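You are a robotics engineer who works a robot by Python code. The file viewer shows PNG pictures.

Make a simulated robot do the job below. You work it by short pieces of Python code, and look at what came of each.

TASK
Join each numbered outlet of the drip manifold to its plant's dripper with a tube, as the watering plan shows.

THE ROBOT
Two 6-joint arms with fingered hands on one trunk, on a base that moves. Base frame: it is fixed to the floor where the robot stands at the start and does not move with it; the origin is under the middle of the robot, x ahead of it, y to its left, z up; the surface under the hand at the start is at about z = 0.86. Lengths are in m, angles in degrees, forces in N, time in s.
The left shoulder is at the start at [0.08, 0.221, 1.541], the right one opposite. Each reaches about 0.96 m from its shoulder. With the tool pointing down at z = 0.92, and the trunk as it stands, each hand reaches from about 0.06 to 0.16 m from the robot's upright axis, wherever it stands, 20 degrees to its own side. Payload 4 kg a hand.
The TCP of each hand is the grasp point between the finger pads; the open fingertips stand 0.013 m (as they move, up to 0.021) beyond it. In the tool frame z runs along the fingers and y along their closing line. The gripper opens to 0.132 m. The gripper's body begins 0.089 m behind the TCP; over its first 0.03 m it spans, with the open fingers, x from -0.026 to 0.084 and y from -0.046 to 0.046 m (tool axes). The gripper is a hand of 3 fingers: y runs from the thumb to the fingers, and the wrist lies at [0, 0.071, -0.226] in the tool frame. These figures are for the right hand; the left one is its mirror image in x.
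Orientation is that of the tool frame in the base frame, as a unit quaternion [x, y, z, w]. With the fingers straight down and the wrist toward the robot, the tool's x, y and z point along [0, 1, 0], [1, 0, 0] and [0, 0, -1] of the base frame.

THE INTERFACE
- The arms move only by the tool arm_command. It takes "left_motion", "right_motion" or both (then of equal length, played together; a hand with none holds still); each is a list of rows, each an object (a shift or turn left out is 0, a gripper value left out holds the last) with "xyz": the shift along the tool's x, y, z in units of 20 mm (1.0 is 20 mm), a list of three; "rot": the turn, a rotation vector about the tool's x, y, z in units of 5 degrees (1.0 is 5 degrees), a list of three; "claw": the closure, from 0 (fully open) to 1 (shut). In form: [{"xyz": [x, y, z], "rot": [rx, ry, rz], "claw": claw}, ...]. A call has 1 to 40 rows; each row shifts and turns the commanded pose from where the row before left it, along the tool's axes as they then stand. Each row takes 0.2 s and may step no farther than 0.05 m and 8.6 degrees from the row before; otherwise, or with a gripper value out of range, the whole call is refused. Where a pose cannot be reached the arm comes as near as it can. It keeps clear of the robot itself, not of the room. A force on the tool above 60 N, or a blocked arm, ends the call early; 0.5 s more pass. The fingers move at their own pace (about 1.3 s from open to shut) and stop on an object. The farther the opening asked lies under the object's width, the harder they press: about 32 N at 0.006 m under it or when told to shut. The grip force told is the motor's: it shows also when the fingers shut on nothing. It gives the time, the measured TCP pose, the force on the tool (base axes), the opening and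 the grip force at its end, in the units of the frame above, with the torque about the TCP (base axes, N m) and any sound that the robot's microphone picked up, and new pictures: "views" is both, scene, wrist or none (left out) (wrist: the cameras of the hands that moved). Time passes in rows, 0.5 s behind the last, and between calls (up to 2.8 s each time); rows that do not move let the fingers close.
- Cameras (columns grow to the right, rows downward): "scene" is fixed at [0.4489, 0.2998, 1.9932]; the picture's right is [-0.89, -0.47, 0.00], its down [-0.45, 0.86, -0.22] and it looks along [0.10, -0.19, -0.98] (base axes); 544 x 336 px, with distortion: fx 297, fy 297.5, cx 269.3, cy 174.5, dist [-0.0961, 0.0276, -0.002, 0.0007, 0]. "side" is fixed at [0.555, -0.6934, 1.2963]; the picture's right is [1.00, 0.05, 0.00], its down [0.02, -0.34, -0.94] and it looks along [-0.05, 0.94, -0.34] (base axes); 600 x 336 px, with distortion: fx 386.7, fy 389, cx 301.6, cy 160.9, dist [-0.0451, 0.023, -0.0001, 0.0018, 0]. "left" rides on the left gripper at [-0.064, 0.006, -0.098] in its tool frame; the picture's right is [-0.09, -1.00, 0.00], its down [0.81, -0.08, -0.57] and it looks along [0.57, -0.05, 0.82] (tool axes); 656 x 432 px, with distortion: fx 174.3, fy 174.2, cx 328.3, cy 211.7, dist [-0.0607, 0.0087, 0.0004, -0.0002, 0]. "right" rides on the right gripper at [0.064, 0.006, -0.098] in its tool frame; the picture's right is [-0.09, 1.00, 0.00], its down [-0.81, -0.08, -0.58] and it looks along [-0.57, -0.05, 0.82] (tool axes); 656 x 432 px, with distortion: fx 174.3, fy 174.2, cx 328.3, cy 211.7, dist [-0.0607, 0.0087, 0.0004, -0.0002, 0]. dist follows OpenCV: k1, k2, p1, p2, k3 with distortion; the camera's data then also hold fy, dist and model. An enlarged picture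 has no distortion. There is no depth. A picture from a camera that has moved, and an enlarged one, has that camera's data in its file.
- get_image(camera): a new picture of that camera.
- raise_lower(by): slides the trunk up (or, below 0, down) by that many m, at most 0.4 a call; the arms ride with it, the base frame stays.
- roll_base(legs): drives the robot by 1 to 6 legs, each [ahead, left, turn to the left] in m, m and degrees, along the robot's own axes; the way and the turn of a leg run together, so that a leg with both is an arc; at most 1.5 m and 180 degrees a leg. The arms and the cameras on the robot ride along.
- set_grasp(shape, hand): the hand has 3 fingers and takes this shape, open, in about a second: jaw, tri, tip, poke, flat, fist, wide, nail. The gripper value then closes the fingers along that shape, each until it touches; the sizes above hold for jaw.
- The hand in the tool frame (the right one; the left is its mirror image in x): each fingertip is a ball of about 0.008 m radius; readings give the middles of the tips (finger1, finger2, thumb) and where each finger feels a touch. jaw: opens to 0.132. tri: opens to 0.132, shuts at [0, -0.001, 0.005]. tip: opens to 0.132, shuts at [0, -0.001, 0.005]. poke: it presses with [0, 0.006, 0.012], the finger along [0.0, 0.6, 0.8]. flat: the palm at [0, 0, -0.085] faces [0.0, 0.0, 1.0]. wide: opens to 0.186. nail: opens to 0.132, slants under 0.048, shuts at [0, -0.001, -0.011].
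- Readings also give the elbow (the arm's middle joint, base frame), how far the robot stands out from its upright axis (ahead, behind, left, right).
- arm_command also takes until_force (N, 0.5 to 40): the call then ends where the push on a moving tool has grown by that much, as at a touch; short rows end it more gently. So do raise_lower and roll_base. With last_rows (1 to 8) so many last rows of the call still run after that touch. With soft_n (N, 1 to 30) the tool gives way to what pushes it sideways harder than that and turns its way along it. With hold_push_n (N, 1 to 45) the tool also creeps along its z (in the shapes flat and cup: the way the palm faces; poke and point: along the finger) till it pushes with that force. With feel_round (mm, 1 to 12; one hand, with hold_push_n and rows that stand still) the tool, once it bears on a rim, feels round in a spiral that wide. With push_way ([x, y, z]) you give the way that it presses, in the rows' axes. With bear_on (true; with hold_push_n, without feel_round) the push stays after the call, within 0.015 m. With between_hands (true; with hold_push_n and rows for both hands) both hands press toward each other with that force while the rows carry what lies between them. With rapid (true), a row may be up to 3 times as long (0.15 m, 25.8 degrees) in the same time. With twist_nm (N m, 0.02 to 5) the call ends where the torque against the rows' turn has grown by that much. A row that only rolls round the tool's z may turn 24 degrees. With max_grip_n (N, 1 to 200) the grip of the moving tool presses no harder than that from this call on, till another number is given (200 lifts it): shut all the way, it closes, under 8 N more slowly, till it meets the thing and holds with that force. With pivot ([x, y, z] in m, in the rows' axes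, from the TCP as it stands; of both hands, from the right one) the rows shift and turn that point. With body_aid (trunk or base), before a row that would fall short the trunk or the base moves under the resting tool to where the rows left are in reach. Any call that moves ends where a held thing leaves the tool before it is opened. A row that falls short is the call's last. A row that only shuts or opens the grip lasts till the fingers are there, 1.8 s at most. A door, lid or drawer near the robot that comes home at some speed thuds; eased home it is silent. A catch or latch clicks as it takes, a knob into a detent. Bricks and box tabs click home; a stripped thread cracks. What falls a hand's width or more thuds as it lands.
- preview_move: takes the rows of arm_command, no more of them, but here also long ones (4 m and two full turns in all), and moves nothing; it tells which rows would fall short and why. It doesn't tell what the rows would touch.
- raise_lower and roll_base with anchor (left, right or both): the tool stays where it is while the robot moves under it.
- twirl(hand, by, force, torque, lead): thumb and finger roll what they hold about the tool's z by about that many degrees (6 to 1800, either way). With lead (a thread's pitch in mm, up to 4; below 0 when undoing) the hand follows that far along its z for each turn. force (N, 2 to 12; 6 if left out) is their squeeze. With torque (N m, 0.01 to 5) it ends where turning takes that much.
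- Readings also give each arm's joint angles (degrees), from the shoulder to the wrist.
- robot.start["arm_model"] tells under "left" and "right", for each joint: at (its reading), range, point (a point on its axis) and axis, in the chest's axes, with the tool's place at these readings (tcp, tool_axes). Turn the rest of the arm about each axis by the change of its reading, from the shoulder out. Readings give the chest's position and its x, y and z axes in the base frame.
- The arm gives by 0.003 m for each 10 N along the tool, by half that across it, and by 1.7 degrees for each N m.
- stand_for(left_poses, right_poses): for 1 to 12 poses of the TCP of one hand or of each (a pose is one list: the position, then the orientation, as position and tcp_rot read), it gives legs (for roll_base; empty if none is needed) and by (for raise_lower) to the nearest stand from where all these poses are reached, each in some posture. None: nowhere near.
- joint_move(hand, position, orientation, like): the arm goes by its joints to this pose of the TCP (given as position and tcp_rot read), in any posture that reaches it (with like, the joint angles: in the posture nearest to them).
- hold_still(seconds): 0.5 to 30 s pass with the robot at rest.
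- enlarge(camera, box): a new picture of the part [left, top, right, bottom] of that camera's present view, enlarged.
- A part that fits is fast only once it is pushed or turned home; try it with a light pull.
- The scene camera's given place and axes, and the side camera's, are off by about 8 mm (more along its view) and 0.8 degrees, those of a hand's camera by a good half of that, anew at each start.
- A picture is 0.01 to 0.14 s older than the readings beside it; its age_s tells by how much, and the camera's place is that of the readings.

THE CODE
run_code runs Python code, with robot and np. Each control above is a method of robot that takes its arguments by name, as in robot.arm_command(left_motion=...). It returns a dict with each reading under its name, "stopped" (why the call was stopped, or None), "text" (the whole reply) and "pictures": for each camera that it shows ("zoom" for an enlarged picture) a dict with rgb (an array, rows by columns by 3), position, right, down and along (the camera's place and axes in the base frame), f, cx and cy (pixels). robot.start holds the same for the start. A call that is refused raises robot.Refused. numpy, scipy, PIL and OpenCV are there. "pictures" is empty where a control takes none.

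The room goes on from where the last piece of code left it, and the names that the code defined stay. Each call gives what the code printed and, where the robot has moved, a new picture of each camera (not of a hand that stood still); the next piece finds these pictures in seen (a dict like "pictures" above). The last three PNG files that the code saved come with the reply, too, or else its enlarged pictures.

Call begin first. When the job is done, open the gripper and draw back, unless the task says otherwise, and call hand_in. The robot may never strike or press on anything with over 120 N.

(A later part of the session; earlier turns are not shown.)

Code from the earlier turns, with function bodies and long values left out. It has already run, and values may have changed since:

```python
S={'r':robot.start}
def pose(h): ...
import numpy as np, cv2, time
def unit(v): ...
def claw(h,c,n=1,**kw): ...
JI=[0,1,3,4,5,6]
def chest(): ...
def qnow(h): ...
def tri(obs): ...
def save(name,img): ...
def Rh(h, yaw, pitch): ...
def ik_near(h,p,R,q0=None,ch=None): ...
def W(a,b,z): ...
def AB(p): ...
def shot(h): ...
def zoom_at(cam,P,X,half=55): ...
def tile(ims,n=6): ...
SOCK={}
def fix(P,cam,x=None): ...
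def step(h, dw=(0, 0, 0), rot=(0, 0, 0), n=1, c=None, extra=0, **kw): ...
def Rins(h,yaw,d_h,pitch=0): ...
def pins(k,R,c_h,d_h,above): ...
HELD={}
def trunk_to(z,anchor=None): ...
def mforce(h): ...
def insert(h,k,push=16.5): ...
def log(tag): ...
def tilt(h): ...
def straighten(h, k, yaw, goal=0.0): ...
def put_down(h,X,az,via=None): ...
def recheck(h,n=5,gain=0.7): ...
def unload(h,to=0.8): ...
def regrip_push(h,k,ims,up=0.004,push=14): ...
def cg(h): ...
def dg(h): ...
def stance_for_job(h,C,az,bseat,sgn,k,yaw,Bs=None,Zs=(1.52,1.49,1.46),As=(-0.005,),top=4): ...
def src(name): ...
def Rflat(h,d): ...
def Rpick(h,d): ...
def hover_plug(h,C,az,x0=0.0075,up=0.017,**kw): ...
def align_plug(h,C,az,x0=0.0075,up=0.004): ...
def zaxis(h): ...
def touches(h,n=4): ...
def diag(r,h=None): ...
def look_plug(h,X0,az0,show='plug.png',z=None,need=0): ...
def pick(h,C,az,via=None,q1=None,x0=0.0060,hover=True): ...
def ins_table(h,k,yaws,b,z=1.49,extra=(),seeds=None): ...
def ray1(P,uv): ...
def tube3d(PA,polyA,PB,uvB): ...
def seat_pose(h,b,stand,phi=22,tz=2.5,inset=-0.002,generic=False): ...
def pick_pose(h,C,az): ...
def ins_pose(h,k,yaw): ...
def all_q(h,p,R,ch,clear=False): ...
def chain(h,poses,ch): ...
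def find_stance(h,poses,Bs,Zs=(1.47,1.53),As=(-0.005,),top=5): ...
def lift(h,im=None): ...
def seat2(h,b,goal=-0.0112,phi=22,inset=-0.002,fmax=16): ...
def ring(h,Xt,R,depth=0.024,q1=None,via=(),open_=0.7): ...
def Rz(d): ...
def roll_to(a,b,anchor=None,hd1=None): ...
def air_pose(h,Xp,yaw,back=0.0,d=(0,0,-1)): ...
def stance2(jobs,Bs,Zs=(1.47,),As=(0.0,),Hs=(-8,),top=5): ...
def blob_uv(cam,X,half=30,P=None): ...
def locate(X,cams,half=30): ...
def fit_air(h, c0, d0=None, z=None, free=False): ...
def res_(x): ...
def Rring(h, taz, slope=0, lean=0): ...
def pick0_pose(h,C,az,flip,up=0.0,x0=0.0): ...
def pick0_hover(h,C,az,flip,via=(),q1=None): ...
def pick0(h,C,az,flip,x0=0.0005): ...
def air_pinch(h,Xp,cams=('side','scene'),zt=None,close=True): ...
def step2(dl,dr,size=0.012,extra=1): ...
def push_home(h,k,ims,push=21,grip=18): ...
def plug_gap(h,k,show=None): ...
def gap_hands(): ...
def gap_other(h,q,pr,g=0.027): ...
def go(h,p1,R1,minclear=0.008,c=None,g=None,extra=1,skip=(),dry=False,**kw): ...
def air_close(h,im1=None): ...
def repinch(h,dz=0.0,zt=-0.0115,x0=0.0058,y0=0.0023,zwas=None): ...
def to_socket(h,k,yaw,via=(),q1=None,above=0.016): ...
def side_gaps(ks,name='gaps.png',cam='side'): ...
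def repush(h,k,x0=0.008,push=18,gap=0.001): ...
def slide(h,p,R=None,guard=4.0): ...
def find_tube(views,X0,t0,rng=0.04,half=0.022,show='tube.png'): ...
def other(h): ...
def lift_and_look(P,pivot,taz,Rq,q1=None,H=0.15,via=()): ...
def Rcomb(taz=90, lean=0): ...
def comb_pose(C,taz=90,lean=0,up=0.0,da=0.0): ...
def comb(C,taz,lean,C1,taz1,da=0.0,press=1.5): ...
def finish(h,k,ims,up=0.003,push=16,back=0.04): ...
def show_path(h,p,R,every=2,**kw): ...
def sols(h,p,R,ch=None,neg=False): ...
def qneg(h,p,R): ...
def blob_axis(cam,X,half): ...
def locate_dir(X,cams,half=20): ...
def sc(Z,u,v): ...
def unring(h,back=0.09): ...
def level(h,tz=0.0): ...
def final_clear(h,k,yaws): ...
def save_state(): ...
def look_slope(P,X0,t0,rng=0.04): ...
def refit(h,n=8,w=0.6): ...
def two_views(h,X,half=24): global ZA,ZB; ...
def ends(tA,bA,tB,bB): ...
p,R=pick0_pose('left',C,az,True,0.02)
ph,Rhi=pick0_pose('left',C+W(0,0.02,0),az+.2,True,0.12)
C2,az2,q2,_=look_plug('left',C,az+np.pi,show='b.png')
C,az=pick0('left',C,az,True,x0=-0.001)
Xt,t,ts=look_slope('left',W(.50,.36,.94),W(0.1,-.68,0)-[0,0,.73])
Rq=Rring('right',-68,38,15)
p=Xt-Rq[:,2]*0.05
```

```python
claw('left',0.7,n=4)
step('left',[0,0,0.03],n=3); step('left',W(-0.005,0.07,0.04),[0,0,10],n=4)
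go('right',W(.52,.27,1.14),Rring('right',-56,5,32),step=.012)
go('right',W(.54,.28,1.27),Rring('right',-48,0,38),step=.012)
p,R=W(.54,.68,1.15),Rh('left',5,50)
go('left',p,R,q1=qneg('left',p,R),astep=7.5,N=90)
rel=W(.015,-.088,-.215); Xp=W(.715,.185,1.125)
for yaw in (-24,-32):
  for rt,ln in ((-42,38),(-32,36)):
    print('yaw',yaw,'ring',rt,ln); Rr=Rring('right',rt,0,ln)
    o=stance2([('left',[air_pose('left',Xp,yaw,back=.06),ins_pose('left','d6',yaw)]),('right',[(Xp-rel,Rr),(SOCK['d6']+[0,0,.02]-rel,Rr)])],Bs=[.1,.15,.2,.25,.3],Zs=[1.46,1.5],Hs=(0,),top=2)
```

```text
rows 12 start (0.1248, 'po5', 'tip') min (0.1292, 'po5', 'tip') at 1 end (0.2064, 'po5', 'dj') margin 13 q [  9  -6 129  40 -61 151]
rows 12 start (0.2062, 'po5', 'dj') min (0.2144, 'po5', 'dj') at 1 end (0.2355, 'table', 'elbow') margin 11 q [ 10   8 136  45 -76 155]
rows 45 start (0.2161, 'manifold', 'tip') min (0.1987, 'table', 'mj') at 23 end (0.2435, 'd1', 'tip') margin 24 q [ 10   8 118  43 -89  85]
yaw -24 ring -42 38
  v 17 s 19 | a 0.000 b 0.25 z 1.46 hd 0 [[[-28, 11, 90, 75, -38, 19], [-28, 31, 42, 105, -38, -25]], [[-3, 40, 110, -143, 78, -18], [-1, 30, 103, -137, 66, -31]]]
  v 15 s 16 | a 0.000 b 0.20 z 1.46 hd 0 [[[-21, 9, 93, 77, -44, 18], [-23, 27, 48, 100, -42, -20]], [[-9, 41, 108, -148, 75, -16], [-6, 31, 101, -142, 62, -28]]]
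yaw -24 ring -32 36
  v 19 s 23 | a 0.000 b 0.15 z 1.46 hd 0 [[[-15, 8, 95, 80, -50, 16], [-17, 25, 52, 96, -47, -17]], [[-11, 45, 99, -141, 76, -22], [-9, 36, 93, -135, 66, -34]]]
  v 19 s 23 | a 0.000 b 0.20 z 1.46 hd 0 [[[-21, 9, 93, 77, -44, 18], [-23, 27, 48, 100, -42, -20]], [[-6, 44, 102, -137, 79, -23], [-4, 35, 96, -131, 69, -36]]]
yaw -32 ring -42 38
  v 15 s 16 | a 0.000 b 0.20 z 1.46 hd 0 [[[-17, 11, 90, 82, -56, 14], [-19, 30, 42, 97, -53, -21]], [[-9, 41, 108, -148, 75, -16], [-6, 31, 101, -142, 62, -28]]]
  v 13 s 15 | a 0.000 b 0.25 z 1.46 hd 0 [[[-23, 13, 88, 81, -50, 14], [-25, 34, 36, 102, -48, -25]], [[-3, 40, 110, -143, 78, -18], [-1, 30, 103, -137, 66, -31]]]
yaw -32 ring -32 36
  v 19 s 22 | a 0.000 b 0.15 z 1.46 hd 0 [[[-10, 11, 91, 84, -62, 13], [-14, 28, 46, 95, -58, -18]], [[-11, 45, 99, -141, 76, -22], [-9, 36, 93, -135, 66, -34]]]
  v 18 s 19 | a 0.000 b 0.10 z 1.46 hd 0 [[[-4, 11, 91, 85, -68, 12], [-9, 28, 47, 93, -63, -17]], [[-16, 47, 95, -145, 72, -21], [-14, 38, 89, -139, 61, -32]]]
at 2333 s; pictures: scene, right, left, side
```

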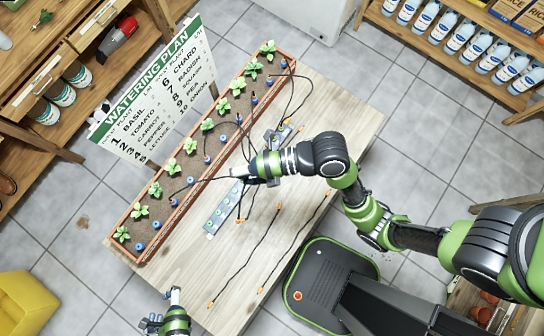

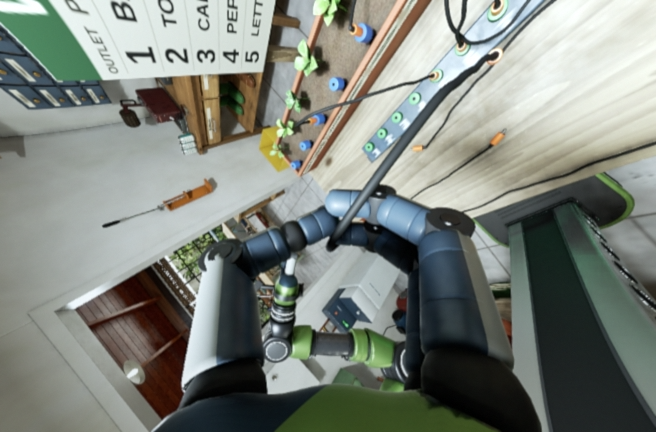

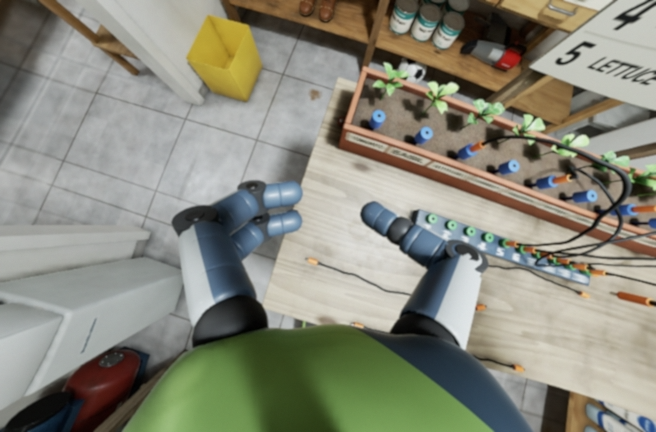

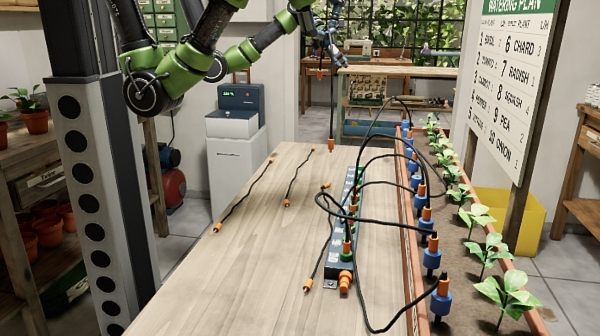

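```python
go('right',W(.57,.28,1.345),Rring('right',-42,0,38),step=.012)
go('right',W(.685,.27,1.345),Rring('right',-38,0,38),step=.012)
roll_to(0,.22,anchor='right',hd1=0); trunk_to(1.46,anchor='right'); step('right',extra=5)
print(np.round(qnow('right')),np.round(AB(pose('left')[0]),3))
Ps=fix(shot('side'),'side'); Pr=fix(shot('right'),'right'); Pl=fix(shot('left'),'left')
ZS=fix(zoom_at('side',Ps,W(.67,.18,1.02),70),'side'); ZR=fix(zoom_at('right',Pr,W(.67,.19,1.02),85),'right')
save('a.png',cv2.resize(ZS['rgb'],None,fx=2,fy=2,interpolation=cv2.INTER_CUBIC)); save('b.png',cv2.resize(ZR['rgb'],None,fx=2,fy=2,interpolation=cv2.INTER_CUBIC))
```

```text
rows 8 start (0.2362, 'table', 'elbow') min (0.2333, 'table', 'elbow') at 2 end (0.2481, 'table', 'elbow') margin 12 q [ 12  24 130  51 -86 159]
rows 10 start (0.2477, 'table', 'elbow') min (0.189, 'sign', 'cam') at 10 end (0.189, 'sign', 'cam') margin 13 q [ 13  36 106  57 -81 148]
base [-0.     0.223] 0.1 None
[ -5.  40.   0. 112.  39. -80. 162.] [0.574 0.534 1.096]
at 2346 s; pictures: scene, right, left, side, a.png, b.png
```

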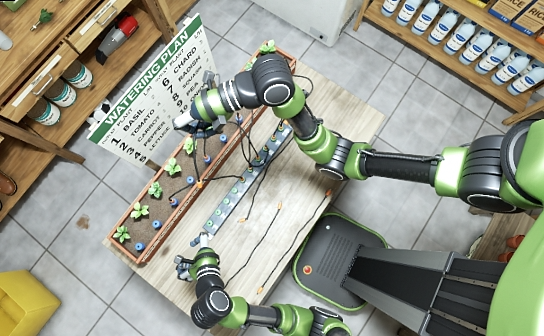

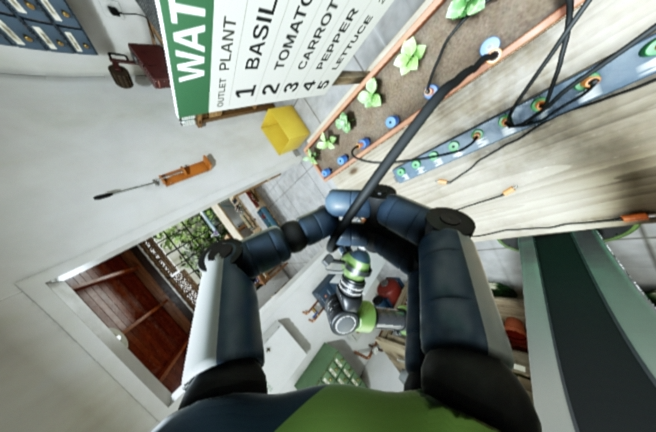

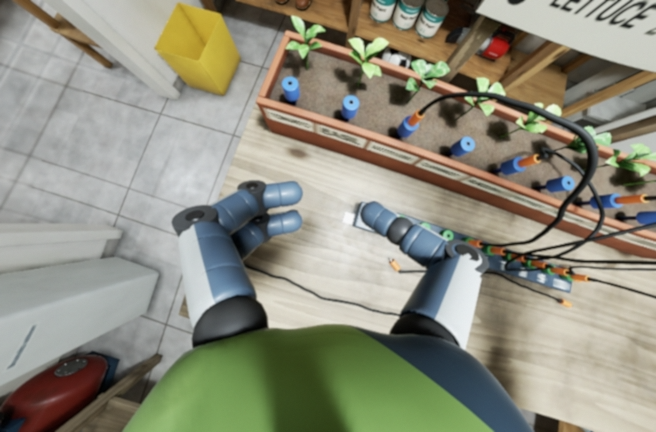

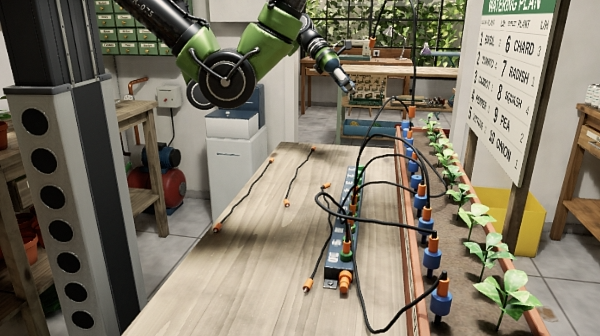

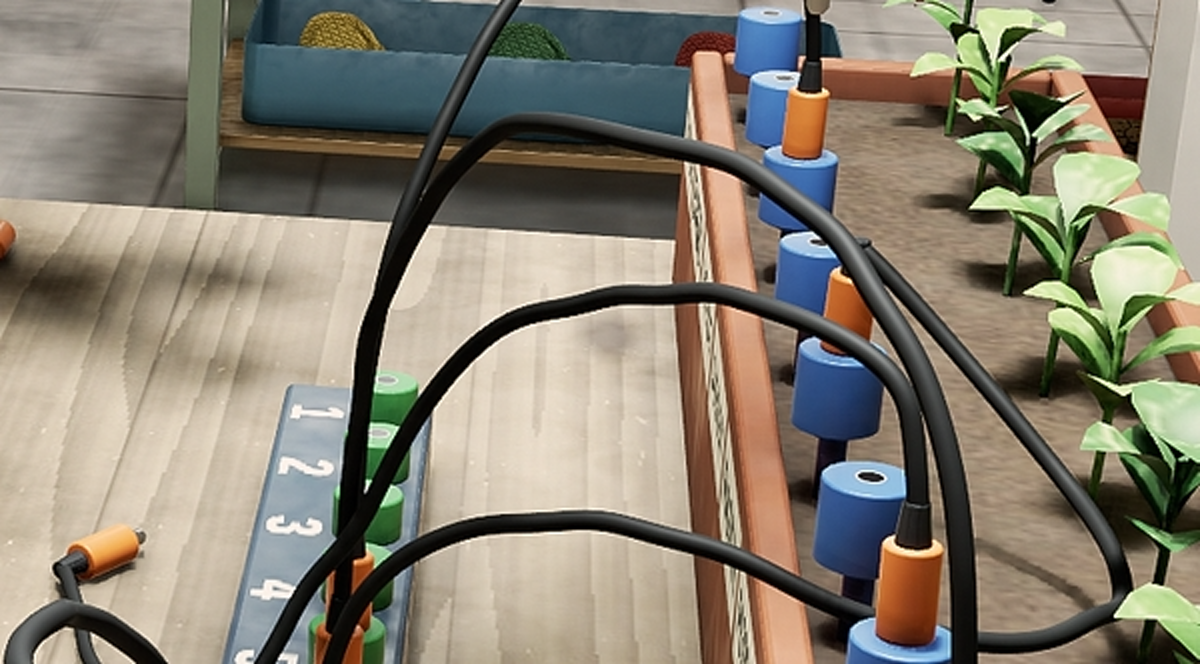

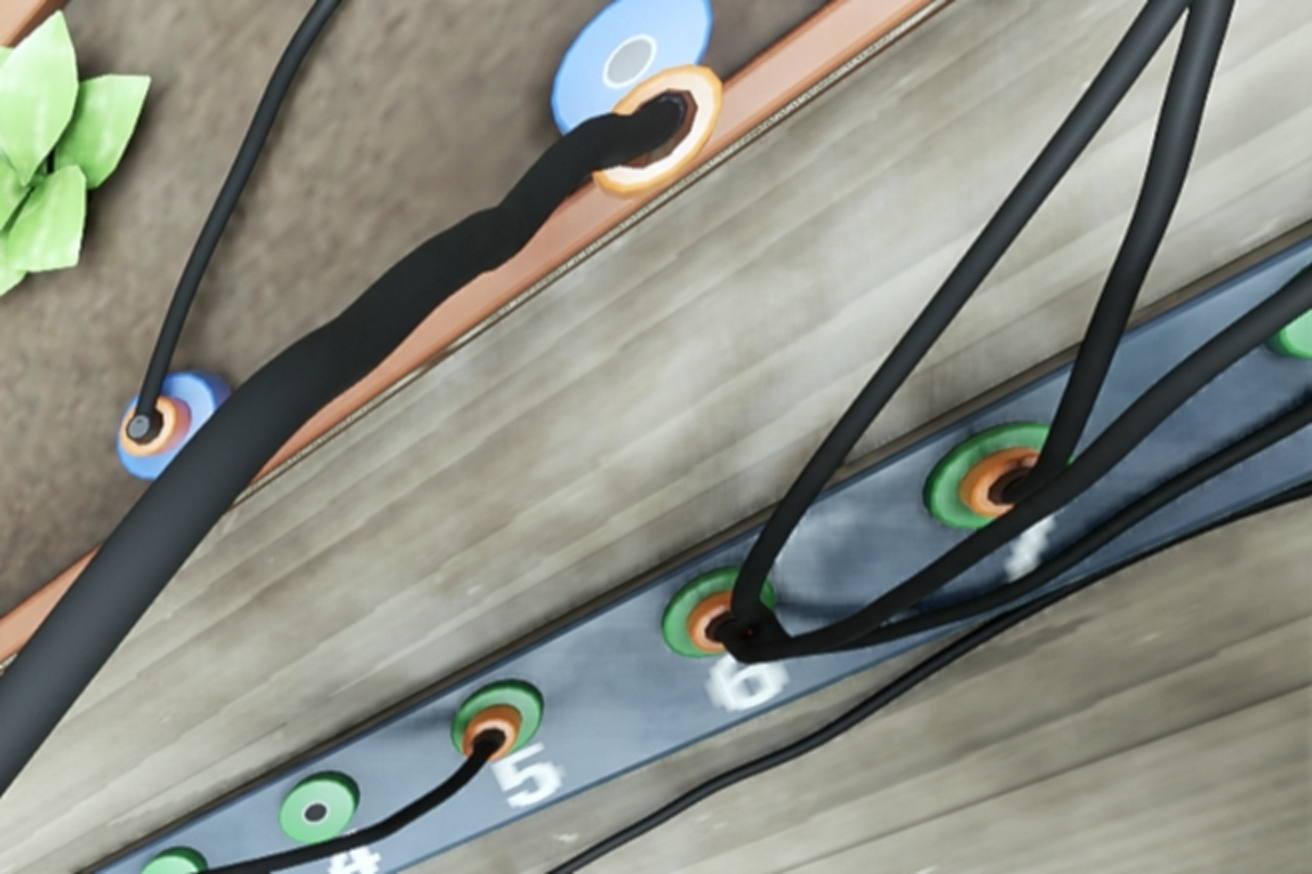

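```python
X=np.array(tri([(Ps,(412,111)),(Pr,(493,54))])); X=locate(X,['side','right'],half=14)
p,R=air_pose('left',X,-26,back=.06); print(sols('left',p,R),np.round(qnow('left')))
show_path('left',p,R,q1=qneg('left',p,R),via=[W(.56,.40,1.12),W(.585,.25,1.13)],every=2)
```

```text
located [0.7136 0.1718 1.1271] miss mm [0.5 0.5]
[(30, [-25, 11, 91, 77, -42, 17]), (9, [-25, 11, 91, -103, 42, -163])] [ 10.   8.   0. 119.  42. -89.  85.]
[0.574 0.534 1.096] cam [0.559 0.536 1.218] [ 10   8 119  42 -89  85] (0.1754, 'pd3', 'dj') (0.279, 'dj', 'palm')
[0.57  0.495 1.103] cam [0.543 0.5   1.223] [  7   4 122  47 -86  79] (0.1805, 'pd3', 'tip') (0.258, 'tip', 'cam')
[0.566 0.456 1.11 ] cam [0.528 0.465 1.226] [  5   1 124  50 -83  73] (0.1901, 'pd3', 'tip') (0.236, 'dj', 'cam')
[0.562 0.418 1.117] cam [0.513 0.432 1.229] [  1  -2 125  54 -79  66] (0.1926, 'pd3', 'dj') (0.217, 'dj', 'cam')
[0.563 0.379 1.121] cam [0.505 0.399 1.228] [ -2  -4 124  57 -73  60] (0.1902, 'pd3', 'dj') (0.192, 'fore', 'mj')
[0.57  0.341 1.124] cam [0.503 0.366 1.224] [ -7  -5 121  60 -68  53] (0.1881, 'pd3', 'dj') (0.162, 'fore', 'mj')
[0.576 0.302 1.127] cam [0.502 0.332 1.22 ] [-12  -4 118  63 -62  46] (0.186, 'po5', 'tip') (0.133, 'fore', 'mj')
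[0.583 0.263 1.129] cam [0.502 0.298 1.215] [-17  -4 114  65 -55  40] (0.1721, 'pd5', 'dj') (0.107, 'fore', 'mj')
[0.61  0.23  1.131] cam [0.523 0.267 1.209] [-21   1 107  69 -50  31] (0.1412, 'pd5', 'dj') (0.096, 'fore', 'palm')
[0.641 0.205 1.132] cam [0.549 0.243 1.204] [-23   6  99  73 -45  24] (0.1165, 'pd5', 'dj') (0.091, 'fore', 'palm')
[0.667 0.185 1.133] cam [0.572 0.222 1.201] [-25  10  92  76 -42  18] (0.103, 'pd5', 'dj') (0.092, 'fore', 'palm')
at 2346 s; pictures: loc.png
```

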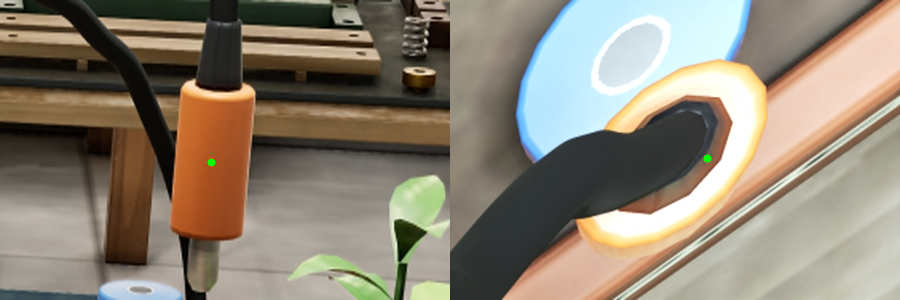

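```python
go('left',p,R,q1=qneg('left',p,R),via=[W(.56,.40,1.125),W(.585,.25,1.135)])
step('left',extra=3)
X=locate(X,['side','left'],half=16)
go('left',*air_pose('left',X,-26,back=.045))
c,d=air_pinch('left',X,cams=('side',)); refit('left')
```

```text
rows 20 start (0.1754, 'pd3', 'dj') min (0.103, 'pd5', 'dj') at 20 end (0.103, 'pd5', 'dj') margin 22 q [-25  10  92  76 -42  18]
  located [0.7142 0.1742 1.1263] miss mm [0. 0.]
rows 1 start (0.1022, 'pd5', 'dj') min (0.095, 'pd5', 'dj') at 1 end (0.095, 'pd5', 'dj') margin 58 q [-25  12  89  77 -42  17]
  located [0.7144 0.1747 1.1264] miss mm [0.1 0.1]
  air: c [ 5.   2.3 33.8] tilt y,z [-0.4  2. ] [26, 35, 21] rms 0.54
  air: c [ 4.6  2.3 33.2] tilt y,z [-0.4  2.7] [24, 35, 21] rms 0.50
  air: c [  5.3   2.6 -11.5] tilt y,z [-0.  2.] [29, 33, 21] rms 0.58
  air: c [  6.1   2.5 -10.7] tilt y,z [0.1 1.2] [29, 34, 21] rms 0.49
  size says dz [-0.6  0.8]
  air: c [  5.8   1.5 -11.5] tilt y,z [-0.   1.3] [27, 31, 21] rms 0.59
  light [[-11.0, 4.9, -10.9], [11.4, 5.9, -9.9], [0.9, -6.0, -10.0]]
  touches [[-11.2, 4.9, -11.9], [10.6, 7.2, -9.9], [-0.4, -5.1, -10.9]] axis z -10.5 gap 0.0064
  air: c [  6.5   0.5 -10.5] tilt y,z [-4.7  5.3] [27, 9, 21] rms 0.74
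  air: c [ 7.1  0.5 -9.9] tilt y,z [-4.7  4.8] [27, 8, 21] rms 0.78
  air: c [  6.4   0.5 -10.7] tilt y,z [-4.6  5.2] [24, 9, 21] rms 0.64
  refit z -11.3 [-12.3, -9.9, -11.2] gap 0.0064
at 2365 s; pictures: scene, left, side, loc.png, air.png
```

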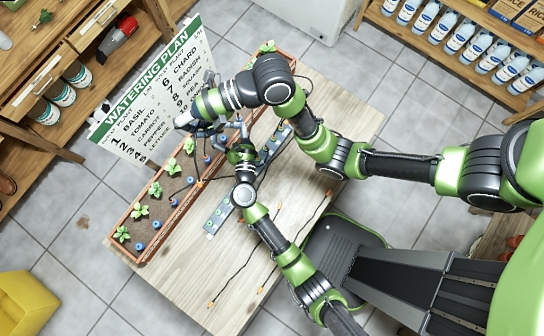

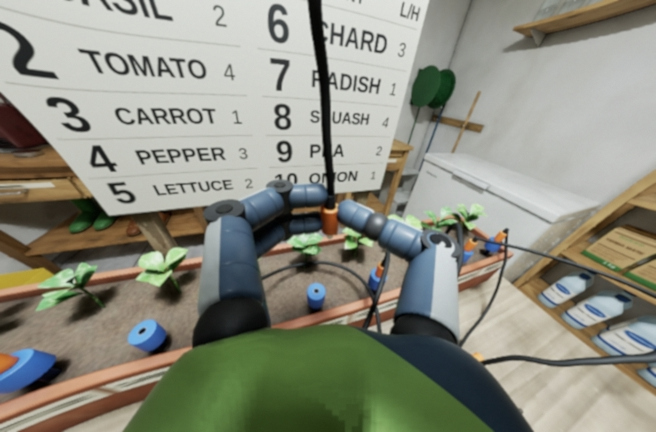

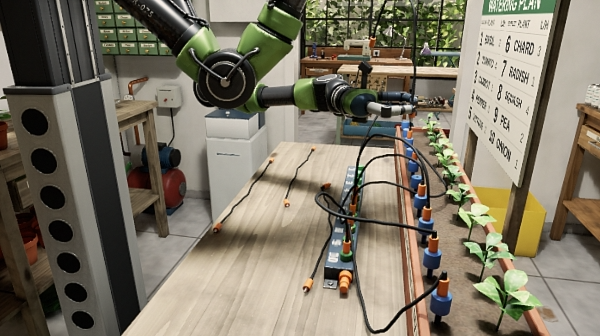

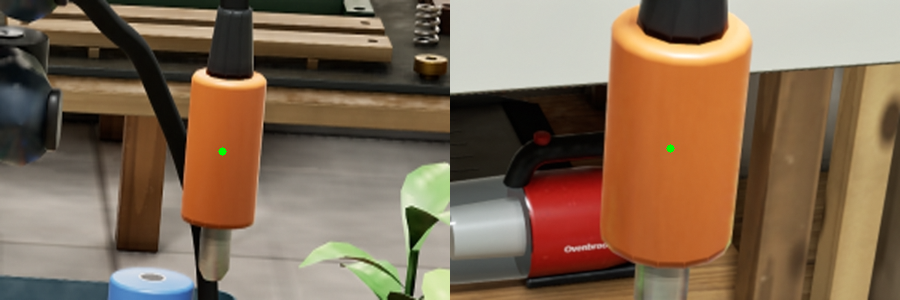

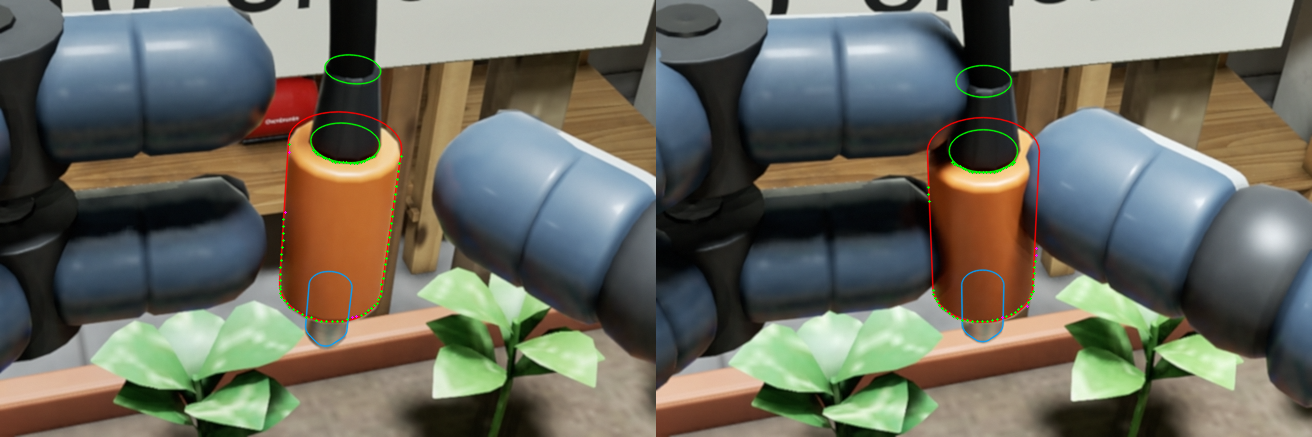

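```python
c,d=HELD['left']; Ri=Rins('left',-25,d)
step('right',W(0.018,-0.003,-0.015),n=3)
go('left',pins('d6',Ri,c,d,0.105),Ri,step=0.008,astep=2.5)
for i in range(2):
    step2(W(0,0,-0.033),W(0,0,-0.04),size=0.007,extra=3); print(np.round(AB(pose('left')[0]),3),AB(mforce('left')),S['r']['left_wrist_torque'])
Ps=fix(shot('side'),'side'); save('a.png',cv2.resize(zoom_at('side',Ps,W(.66,.18,1.01),70)['rgb'],None,fx=1.6,fy=1.6,interpolation=cv2.INTER_CUBIC))
```

```text
rows 4 start (0.0766, 'plants', 'dj') min (0.0549, 'plants', 'dj') at 4 end (0.0549, 'plants', 'dj') margin 69 q [-25  23  75  70 -43  21]
[0.748 0.167 1.087] [-0.1822  0.0755 -0.07  ] [-0.03, -0.03, 0.0]
[0.749 0.165 1.054] [-0.1857  0.3174  0.13  ] [-0.01, -0.01, 0.01]
at 2374 s; pictures: scene, right, left, side, a.png
```

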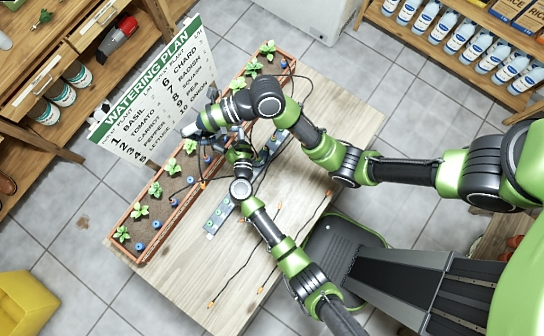

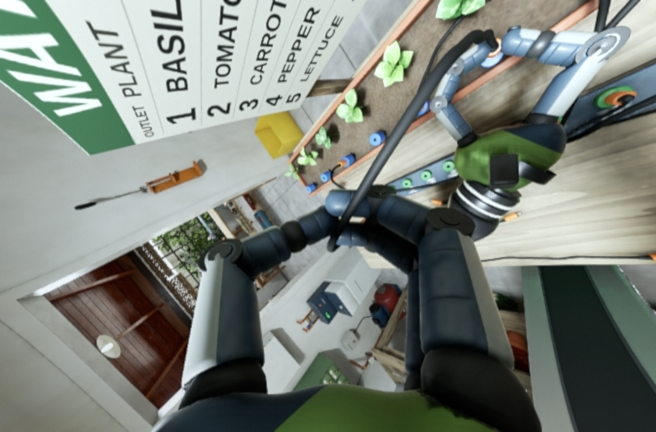

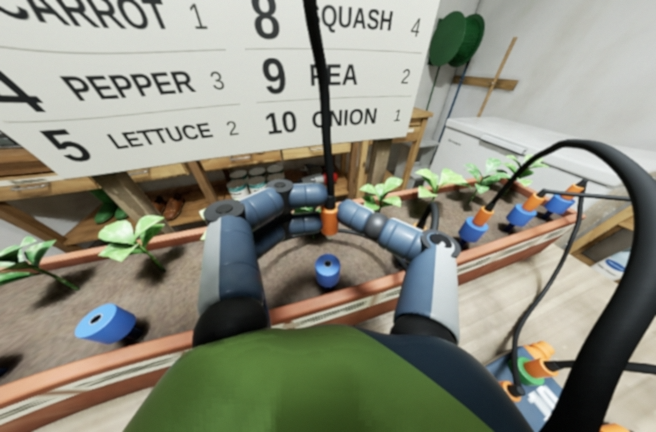

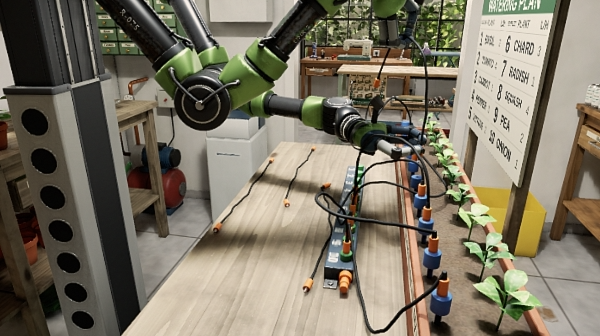

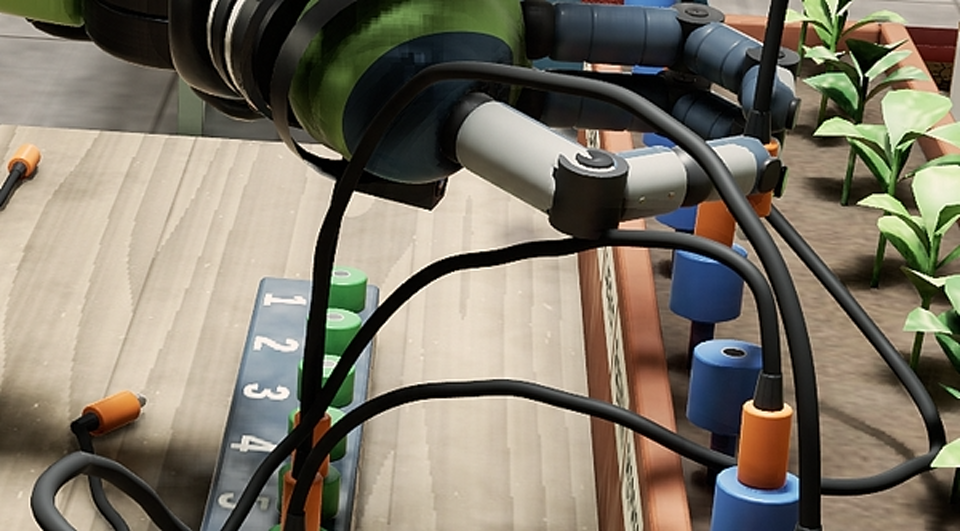

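```python
step2(W(0,0,-0.02),W(0,0,-0.025),size=0.007,extra=3); print(AB(mforce('left')),S['r']['left_wrist_torque'])
to_socket('left','d6',-25); refit('left')
ims=insert('left','d6')
Ps=fix(shot('side'),'side'); save('a.png',cv2.resize(zoom_at('side',Ps,W(.66,.18,1.0),70)['rgb'],None,fx=1.6,fy=1.6,interpolation=cv2.INTER_CUBIC))
```

```text
[-0.2589  0.4081  0.34  ] [0.0, 0.04, -0.01]
rows 1 start (0.022, 'pd5', 'mj') min (0.0213, 'pd5', 'mj') at 1 end (0.0213, 'pd5', 'mj') margin 56 q [-25  25  58  88 -40  -3]
  air: c [  6.5   0.5 -10.7] tilt y,z [-4.5  4.9] [25, 14, 21] rms 0.58
  air: c [  6.6   0.5 -10.6] tilt y,z [-4.6  4.8] [25, 14, 21] rms 0.58
  refit z -11.1 [-12.1, -10.1, -10.8] gap 0.0064
  hole-tip (a,b,z) mm [ -0.65   0.95 -15.31] hole-known [0.48 0.91] rad 3.90 rms 0.02 ok lean [-0.7 -0.4]
  hole-tip (a,b,z) mm [15.24 -4.06 -8.01] hole-known [14.69 -1.88] rad 5.92 rms 0.03 BAD lean [0.2 0.3]
  hole-tip (a,b,z) mm [11.09 -2.35 -5.72] hole-known [10.24 -1.1 ] rad 4.06 rms 0.36 BAD lean [0.2 0.2]
  first touch: depth 3.3 mm [-0.3, 0.0, 1.8] [0.01, 0.06, -0.03] []
at 2384 s; pictures: scene, right, left, side, ins.png, a.png
```

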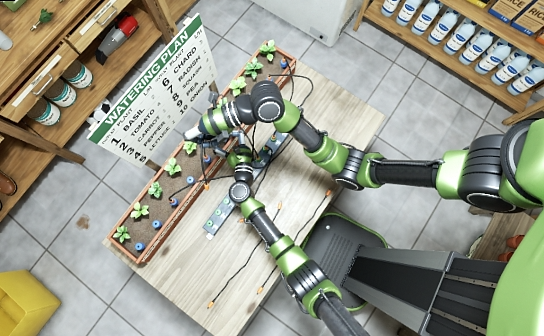

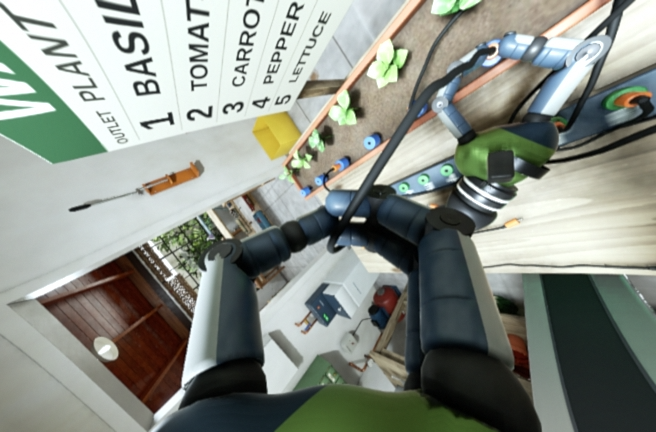

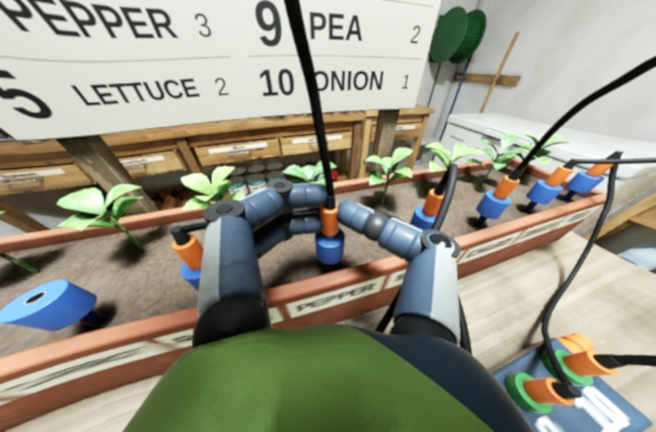

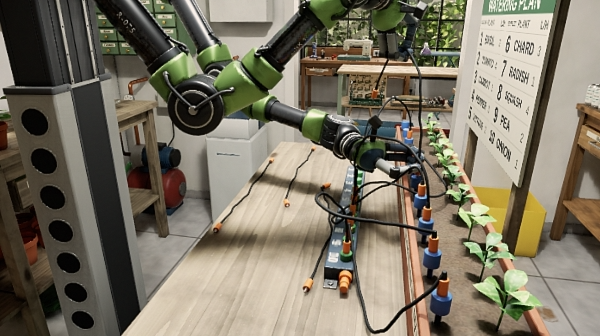

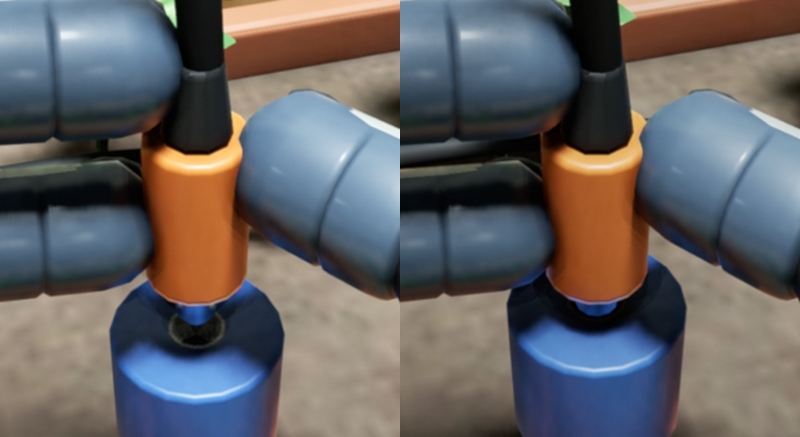

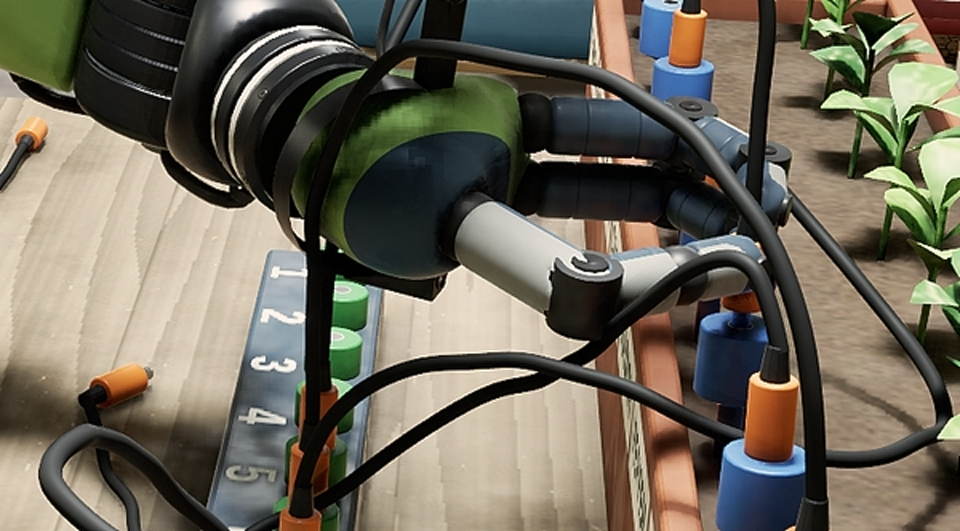

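```python
ok=push_home('left','d6',ims); print(ok)
if ok: finish('left','d6',ims,back=0.025)
Ps=fix(shot('side'),'side'); save('a.png',cv2.resize(zoom_at('side',Ps,W(.66,.18,1.0),70)['rgb'],None,fx=1.6,fy=1.6,interpolation=cv2.INTER_CUBIC))
```

```text
pushed: depth 10.0 mm [-3.7, 1.8, 5.2] [0.01, 0.08, -0.01] ['heard: snap'] stopped in row 21 (left hand): the force on the tool changed by as muc
True
  pull [-1.89  0.83 -2.52] []
  plug in tool [  9.8   0.  -10. ]
  regrip [[-11.4, 4.7, -13.0], [10.5, 7.2, -11.8], [-0.0, -5.4, -13.0]]
  second push [] stopped in row 15 (left hand): the force on the tool changed
  left at [1.01 0.13 2.92]
  back None [0.5, 0.2, 0.1] []
at 2409 s; pictures: scene, left, side, ins.png, a.png
```

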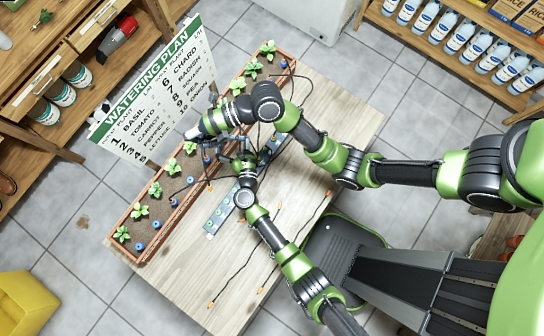

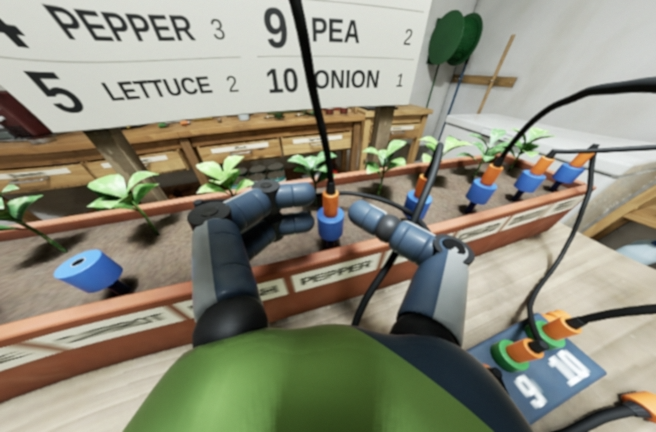

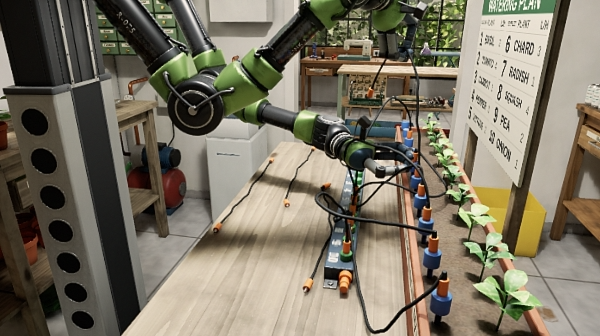

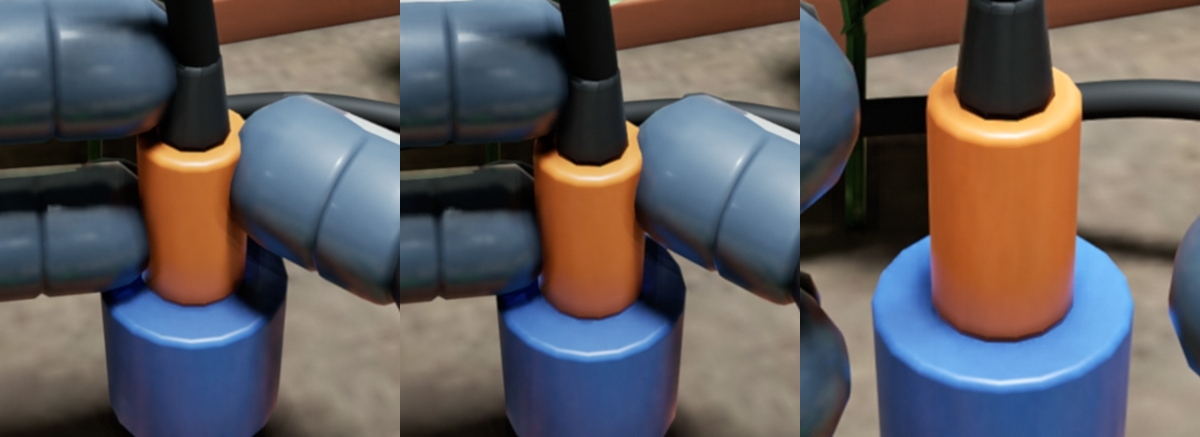

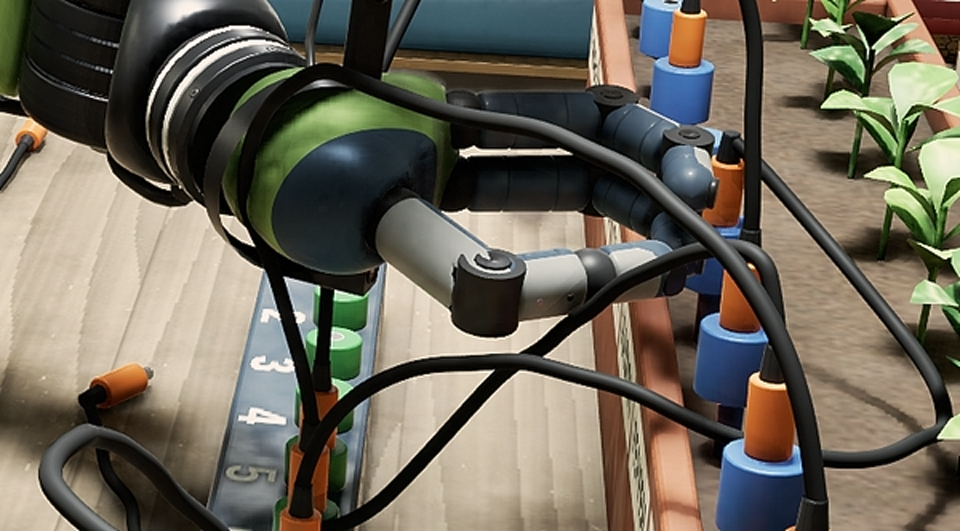

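```python
save_state()
p0,R0=pose('left'); print(np.round(AB(p0),3),np.round(AB(pose('right')[0]),3))
zt=-R0[:,2]; zt[2]=0; zt=unit(zt)
for up,bk in ((0.03,0),(0.05,0.0),(0.07,0.02),(0.07,0.06),(0.07,0.10),(0.07,0.14),(0.05,0.14)):
    p=p0+[0,0,up]+zt*bk; q=ik_near('left',p,R0,qnow('left'),chest()); print(up,bk,np.round(AB(p),3),gap_other('left',q,(p,R0),0.02),np.round(q[JI]))
Pc=fix(shot('scene'),'scene'); save('a.png',cv2.resize(zoom_at('scene',Pc,W(.64,.17,1.05),45)['rgb'],None,fx=1.8,fy=1.8,interpolation=cv2.INTER_CUBIC))
```

```text
[0.726 0.174 1.012] [0.703 0.268 1.228]
0.03 0 [0.726 0.174 1.042] (0.081, 'mj', 'cam') [-25.  20.  66.  84. -40.   1.]
0.05 0.0 [0.726 0.174 1.062] (0.062, 'mj', 'cam') [-25.  20.  70.  80. -40.   6.]
0.07 0.02 [0.707 0.179 1.082] (0.048, 'mj', 'cam') [-25.  16.  79.  74. -41.  14.]
0.07 0.06 [0.668 0.191 1.082] (0.069, 'mj', 'cam') [-25.  10.  87.  72. -42.  17.]
0.07 0.1 [0.63  0.202 1.082] (0.099, 'mj', 'cam') [-25.   4.  95.  70. -42.  19.]
0.07 0.14 [0.592 0.214 1.082] (0.098, 'fore', 'cam') [-25.  -2. 102.  70. -43.  20.]
0.05 0.14 [0.592 0.214 1.062] (0.104, 'fore', 'cam') [-25.  -3.  99.  73. -42.  16.]
at 2409 s; pictures: a.png
```

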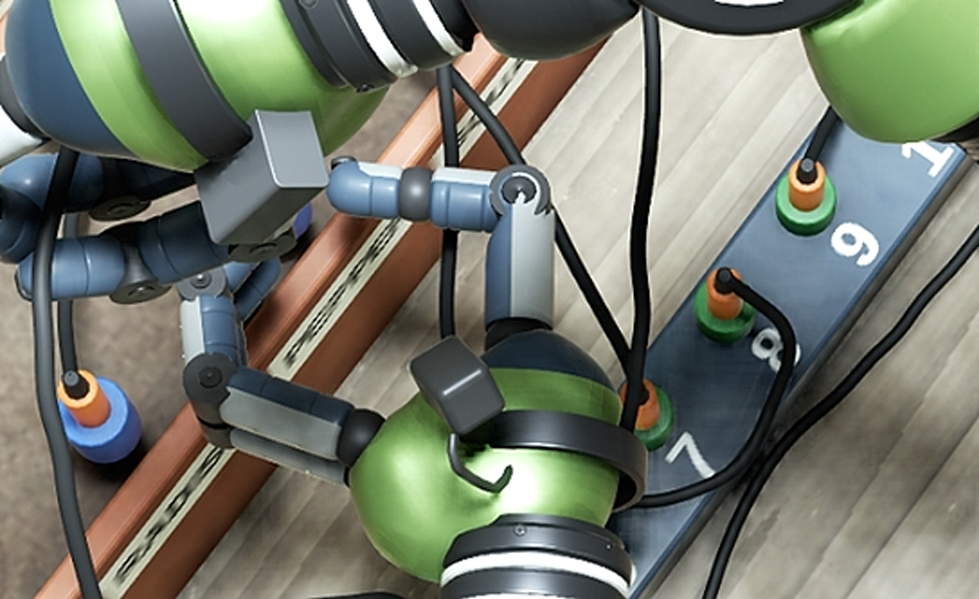

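```python
r=step('left',[0,0,0.068]+zt*0.008,n=14,until_force=2); print(r['stopped'],r['left_force'])
Ps=fix(shot('side'),'side'); im1=zoom_at('side',Ps,W(.66,.18,1.02),70)['rgb']
if not r['stopped']:
    r=step('left',[0,0,0.012]+zt*0.06,n=12,until_force=2); print(r['stopped'],r['left_force'])
im2=zoom_at('side',Ps,W(.66,.18,1.02),70)['rgb']; save('a.png',tile([im1,im2],2))
```

```text
None [0.3, 0.9, 0.6]
None [0.0, 0.8, 0.1]
at 2415 s; pictures: scene, left, side, a.png
```

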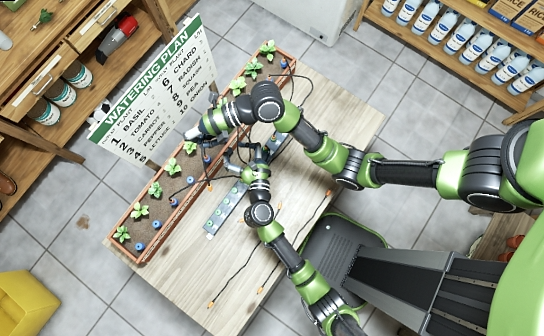

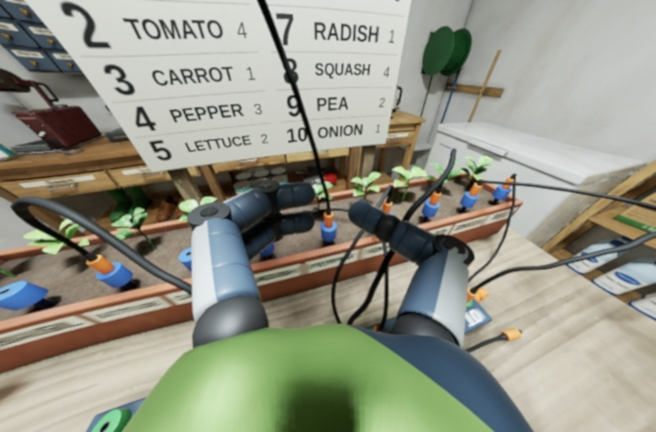

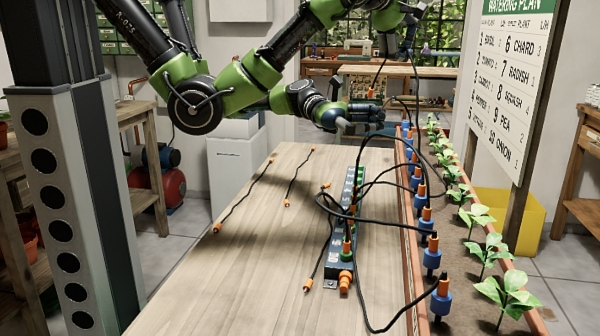

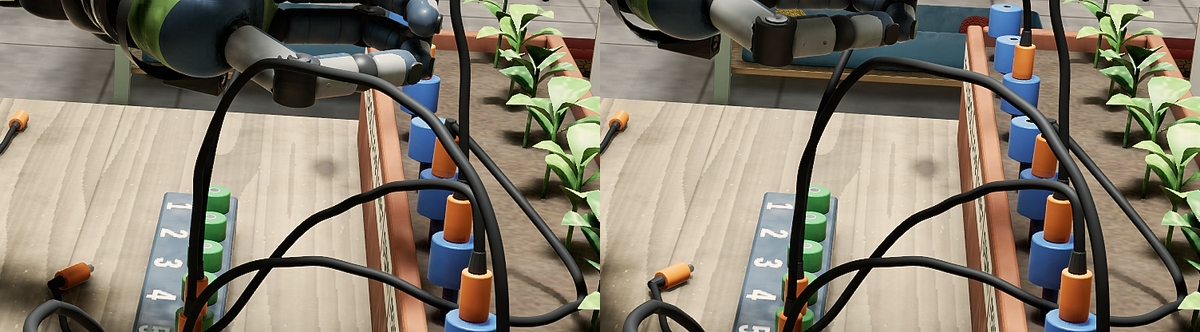

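```python
r=step('left',zt*0.07,n=10,until_force=2); print(r['stopped'])
go('left',W(.545,.24,1.07),Rh('left',-18,8))
roll_to(0,.35,anchor='right',hd1=0); trunk_to(1.48,anchor='right')
claw('right',1.0,n=2,max_grip_n=1.5)
print(np.round(AB(pose('left')[0]),3))
go('left',W(.535,.39,1.05),Rh('left',-20,8))
ok=slide('right',W(.665,.235,1.17),Rring('right',-52,0,36),guard=2); step('right',extra=5)
```

```text
None
rows 3 start (0.132, 'po5', 'tip') min (0.1255, 'po5', 'tip') at 2 end (0.1269, 'po5', 'tip') margin 37 q [-28 -12 110  65 -34  31]
base [0.003 0.351] 0.1 None
[0.546 0.367 1.089]
rows 2 start (0.1743, 'o2', 'dj') min (0.1412, 'o1', 'dj') at 2 end (0.1412, 'o1', 'dj') margin 38 q [-23 -14 106  77 -38  17]
  slide None [ 0.1  0.4 -0.4] [0.665 0.235 1.17 ] []
at 2433 s; pictures: scene, right, left, side
```

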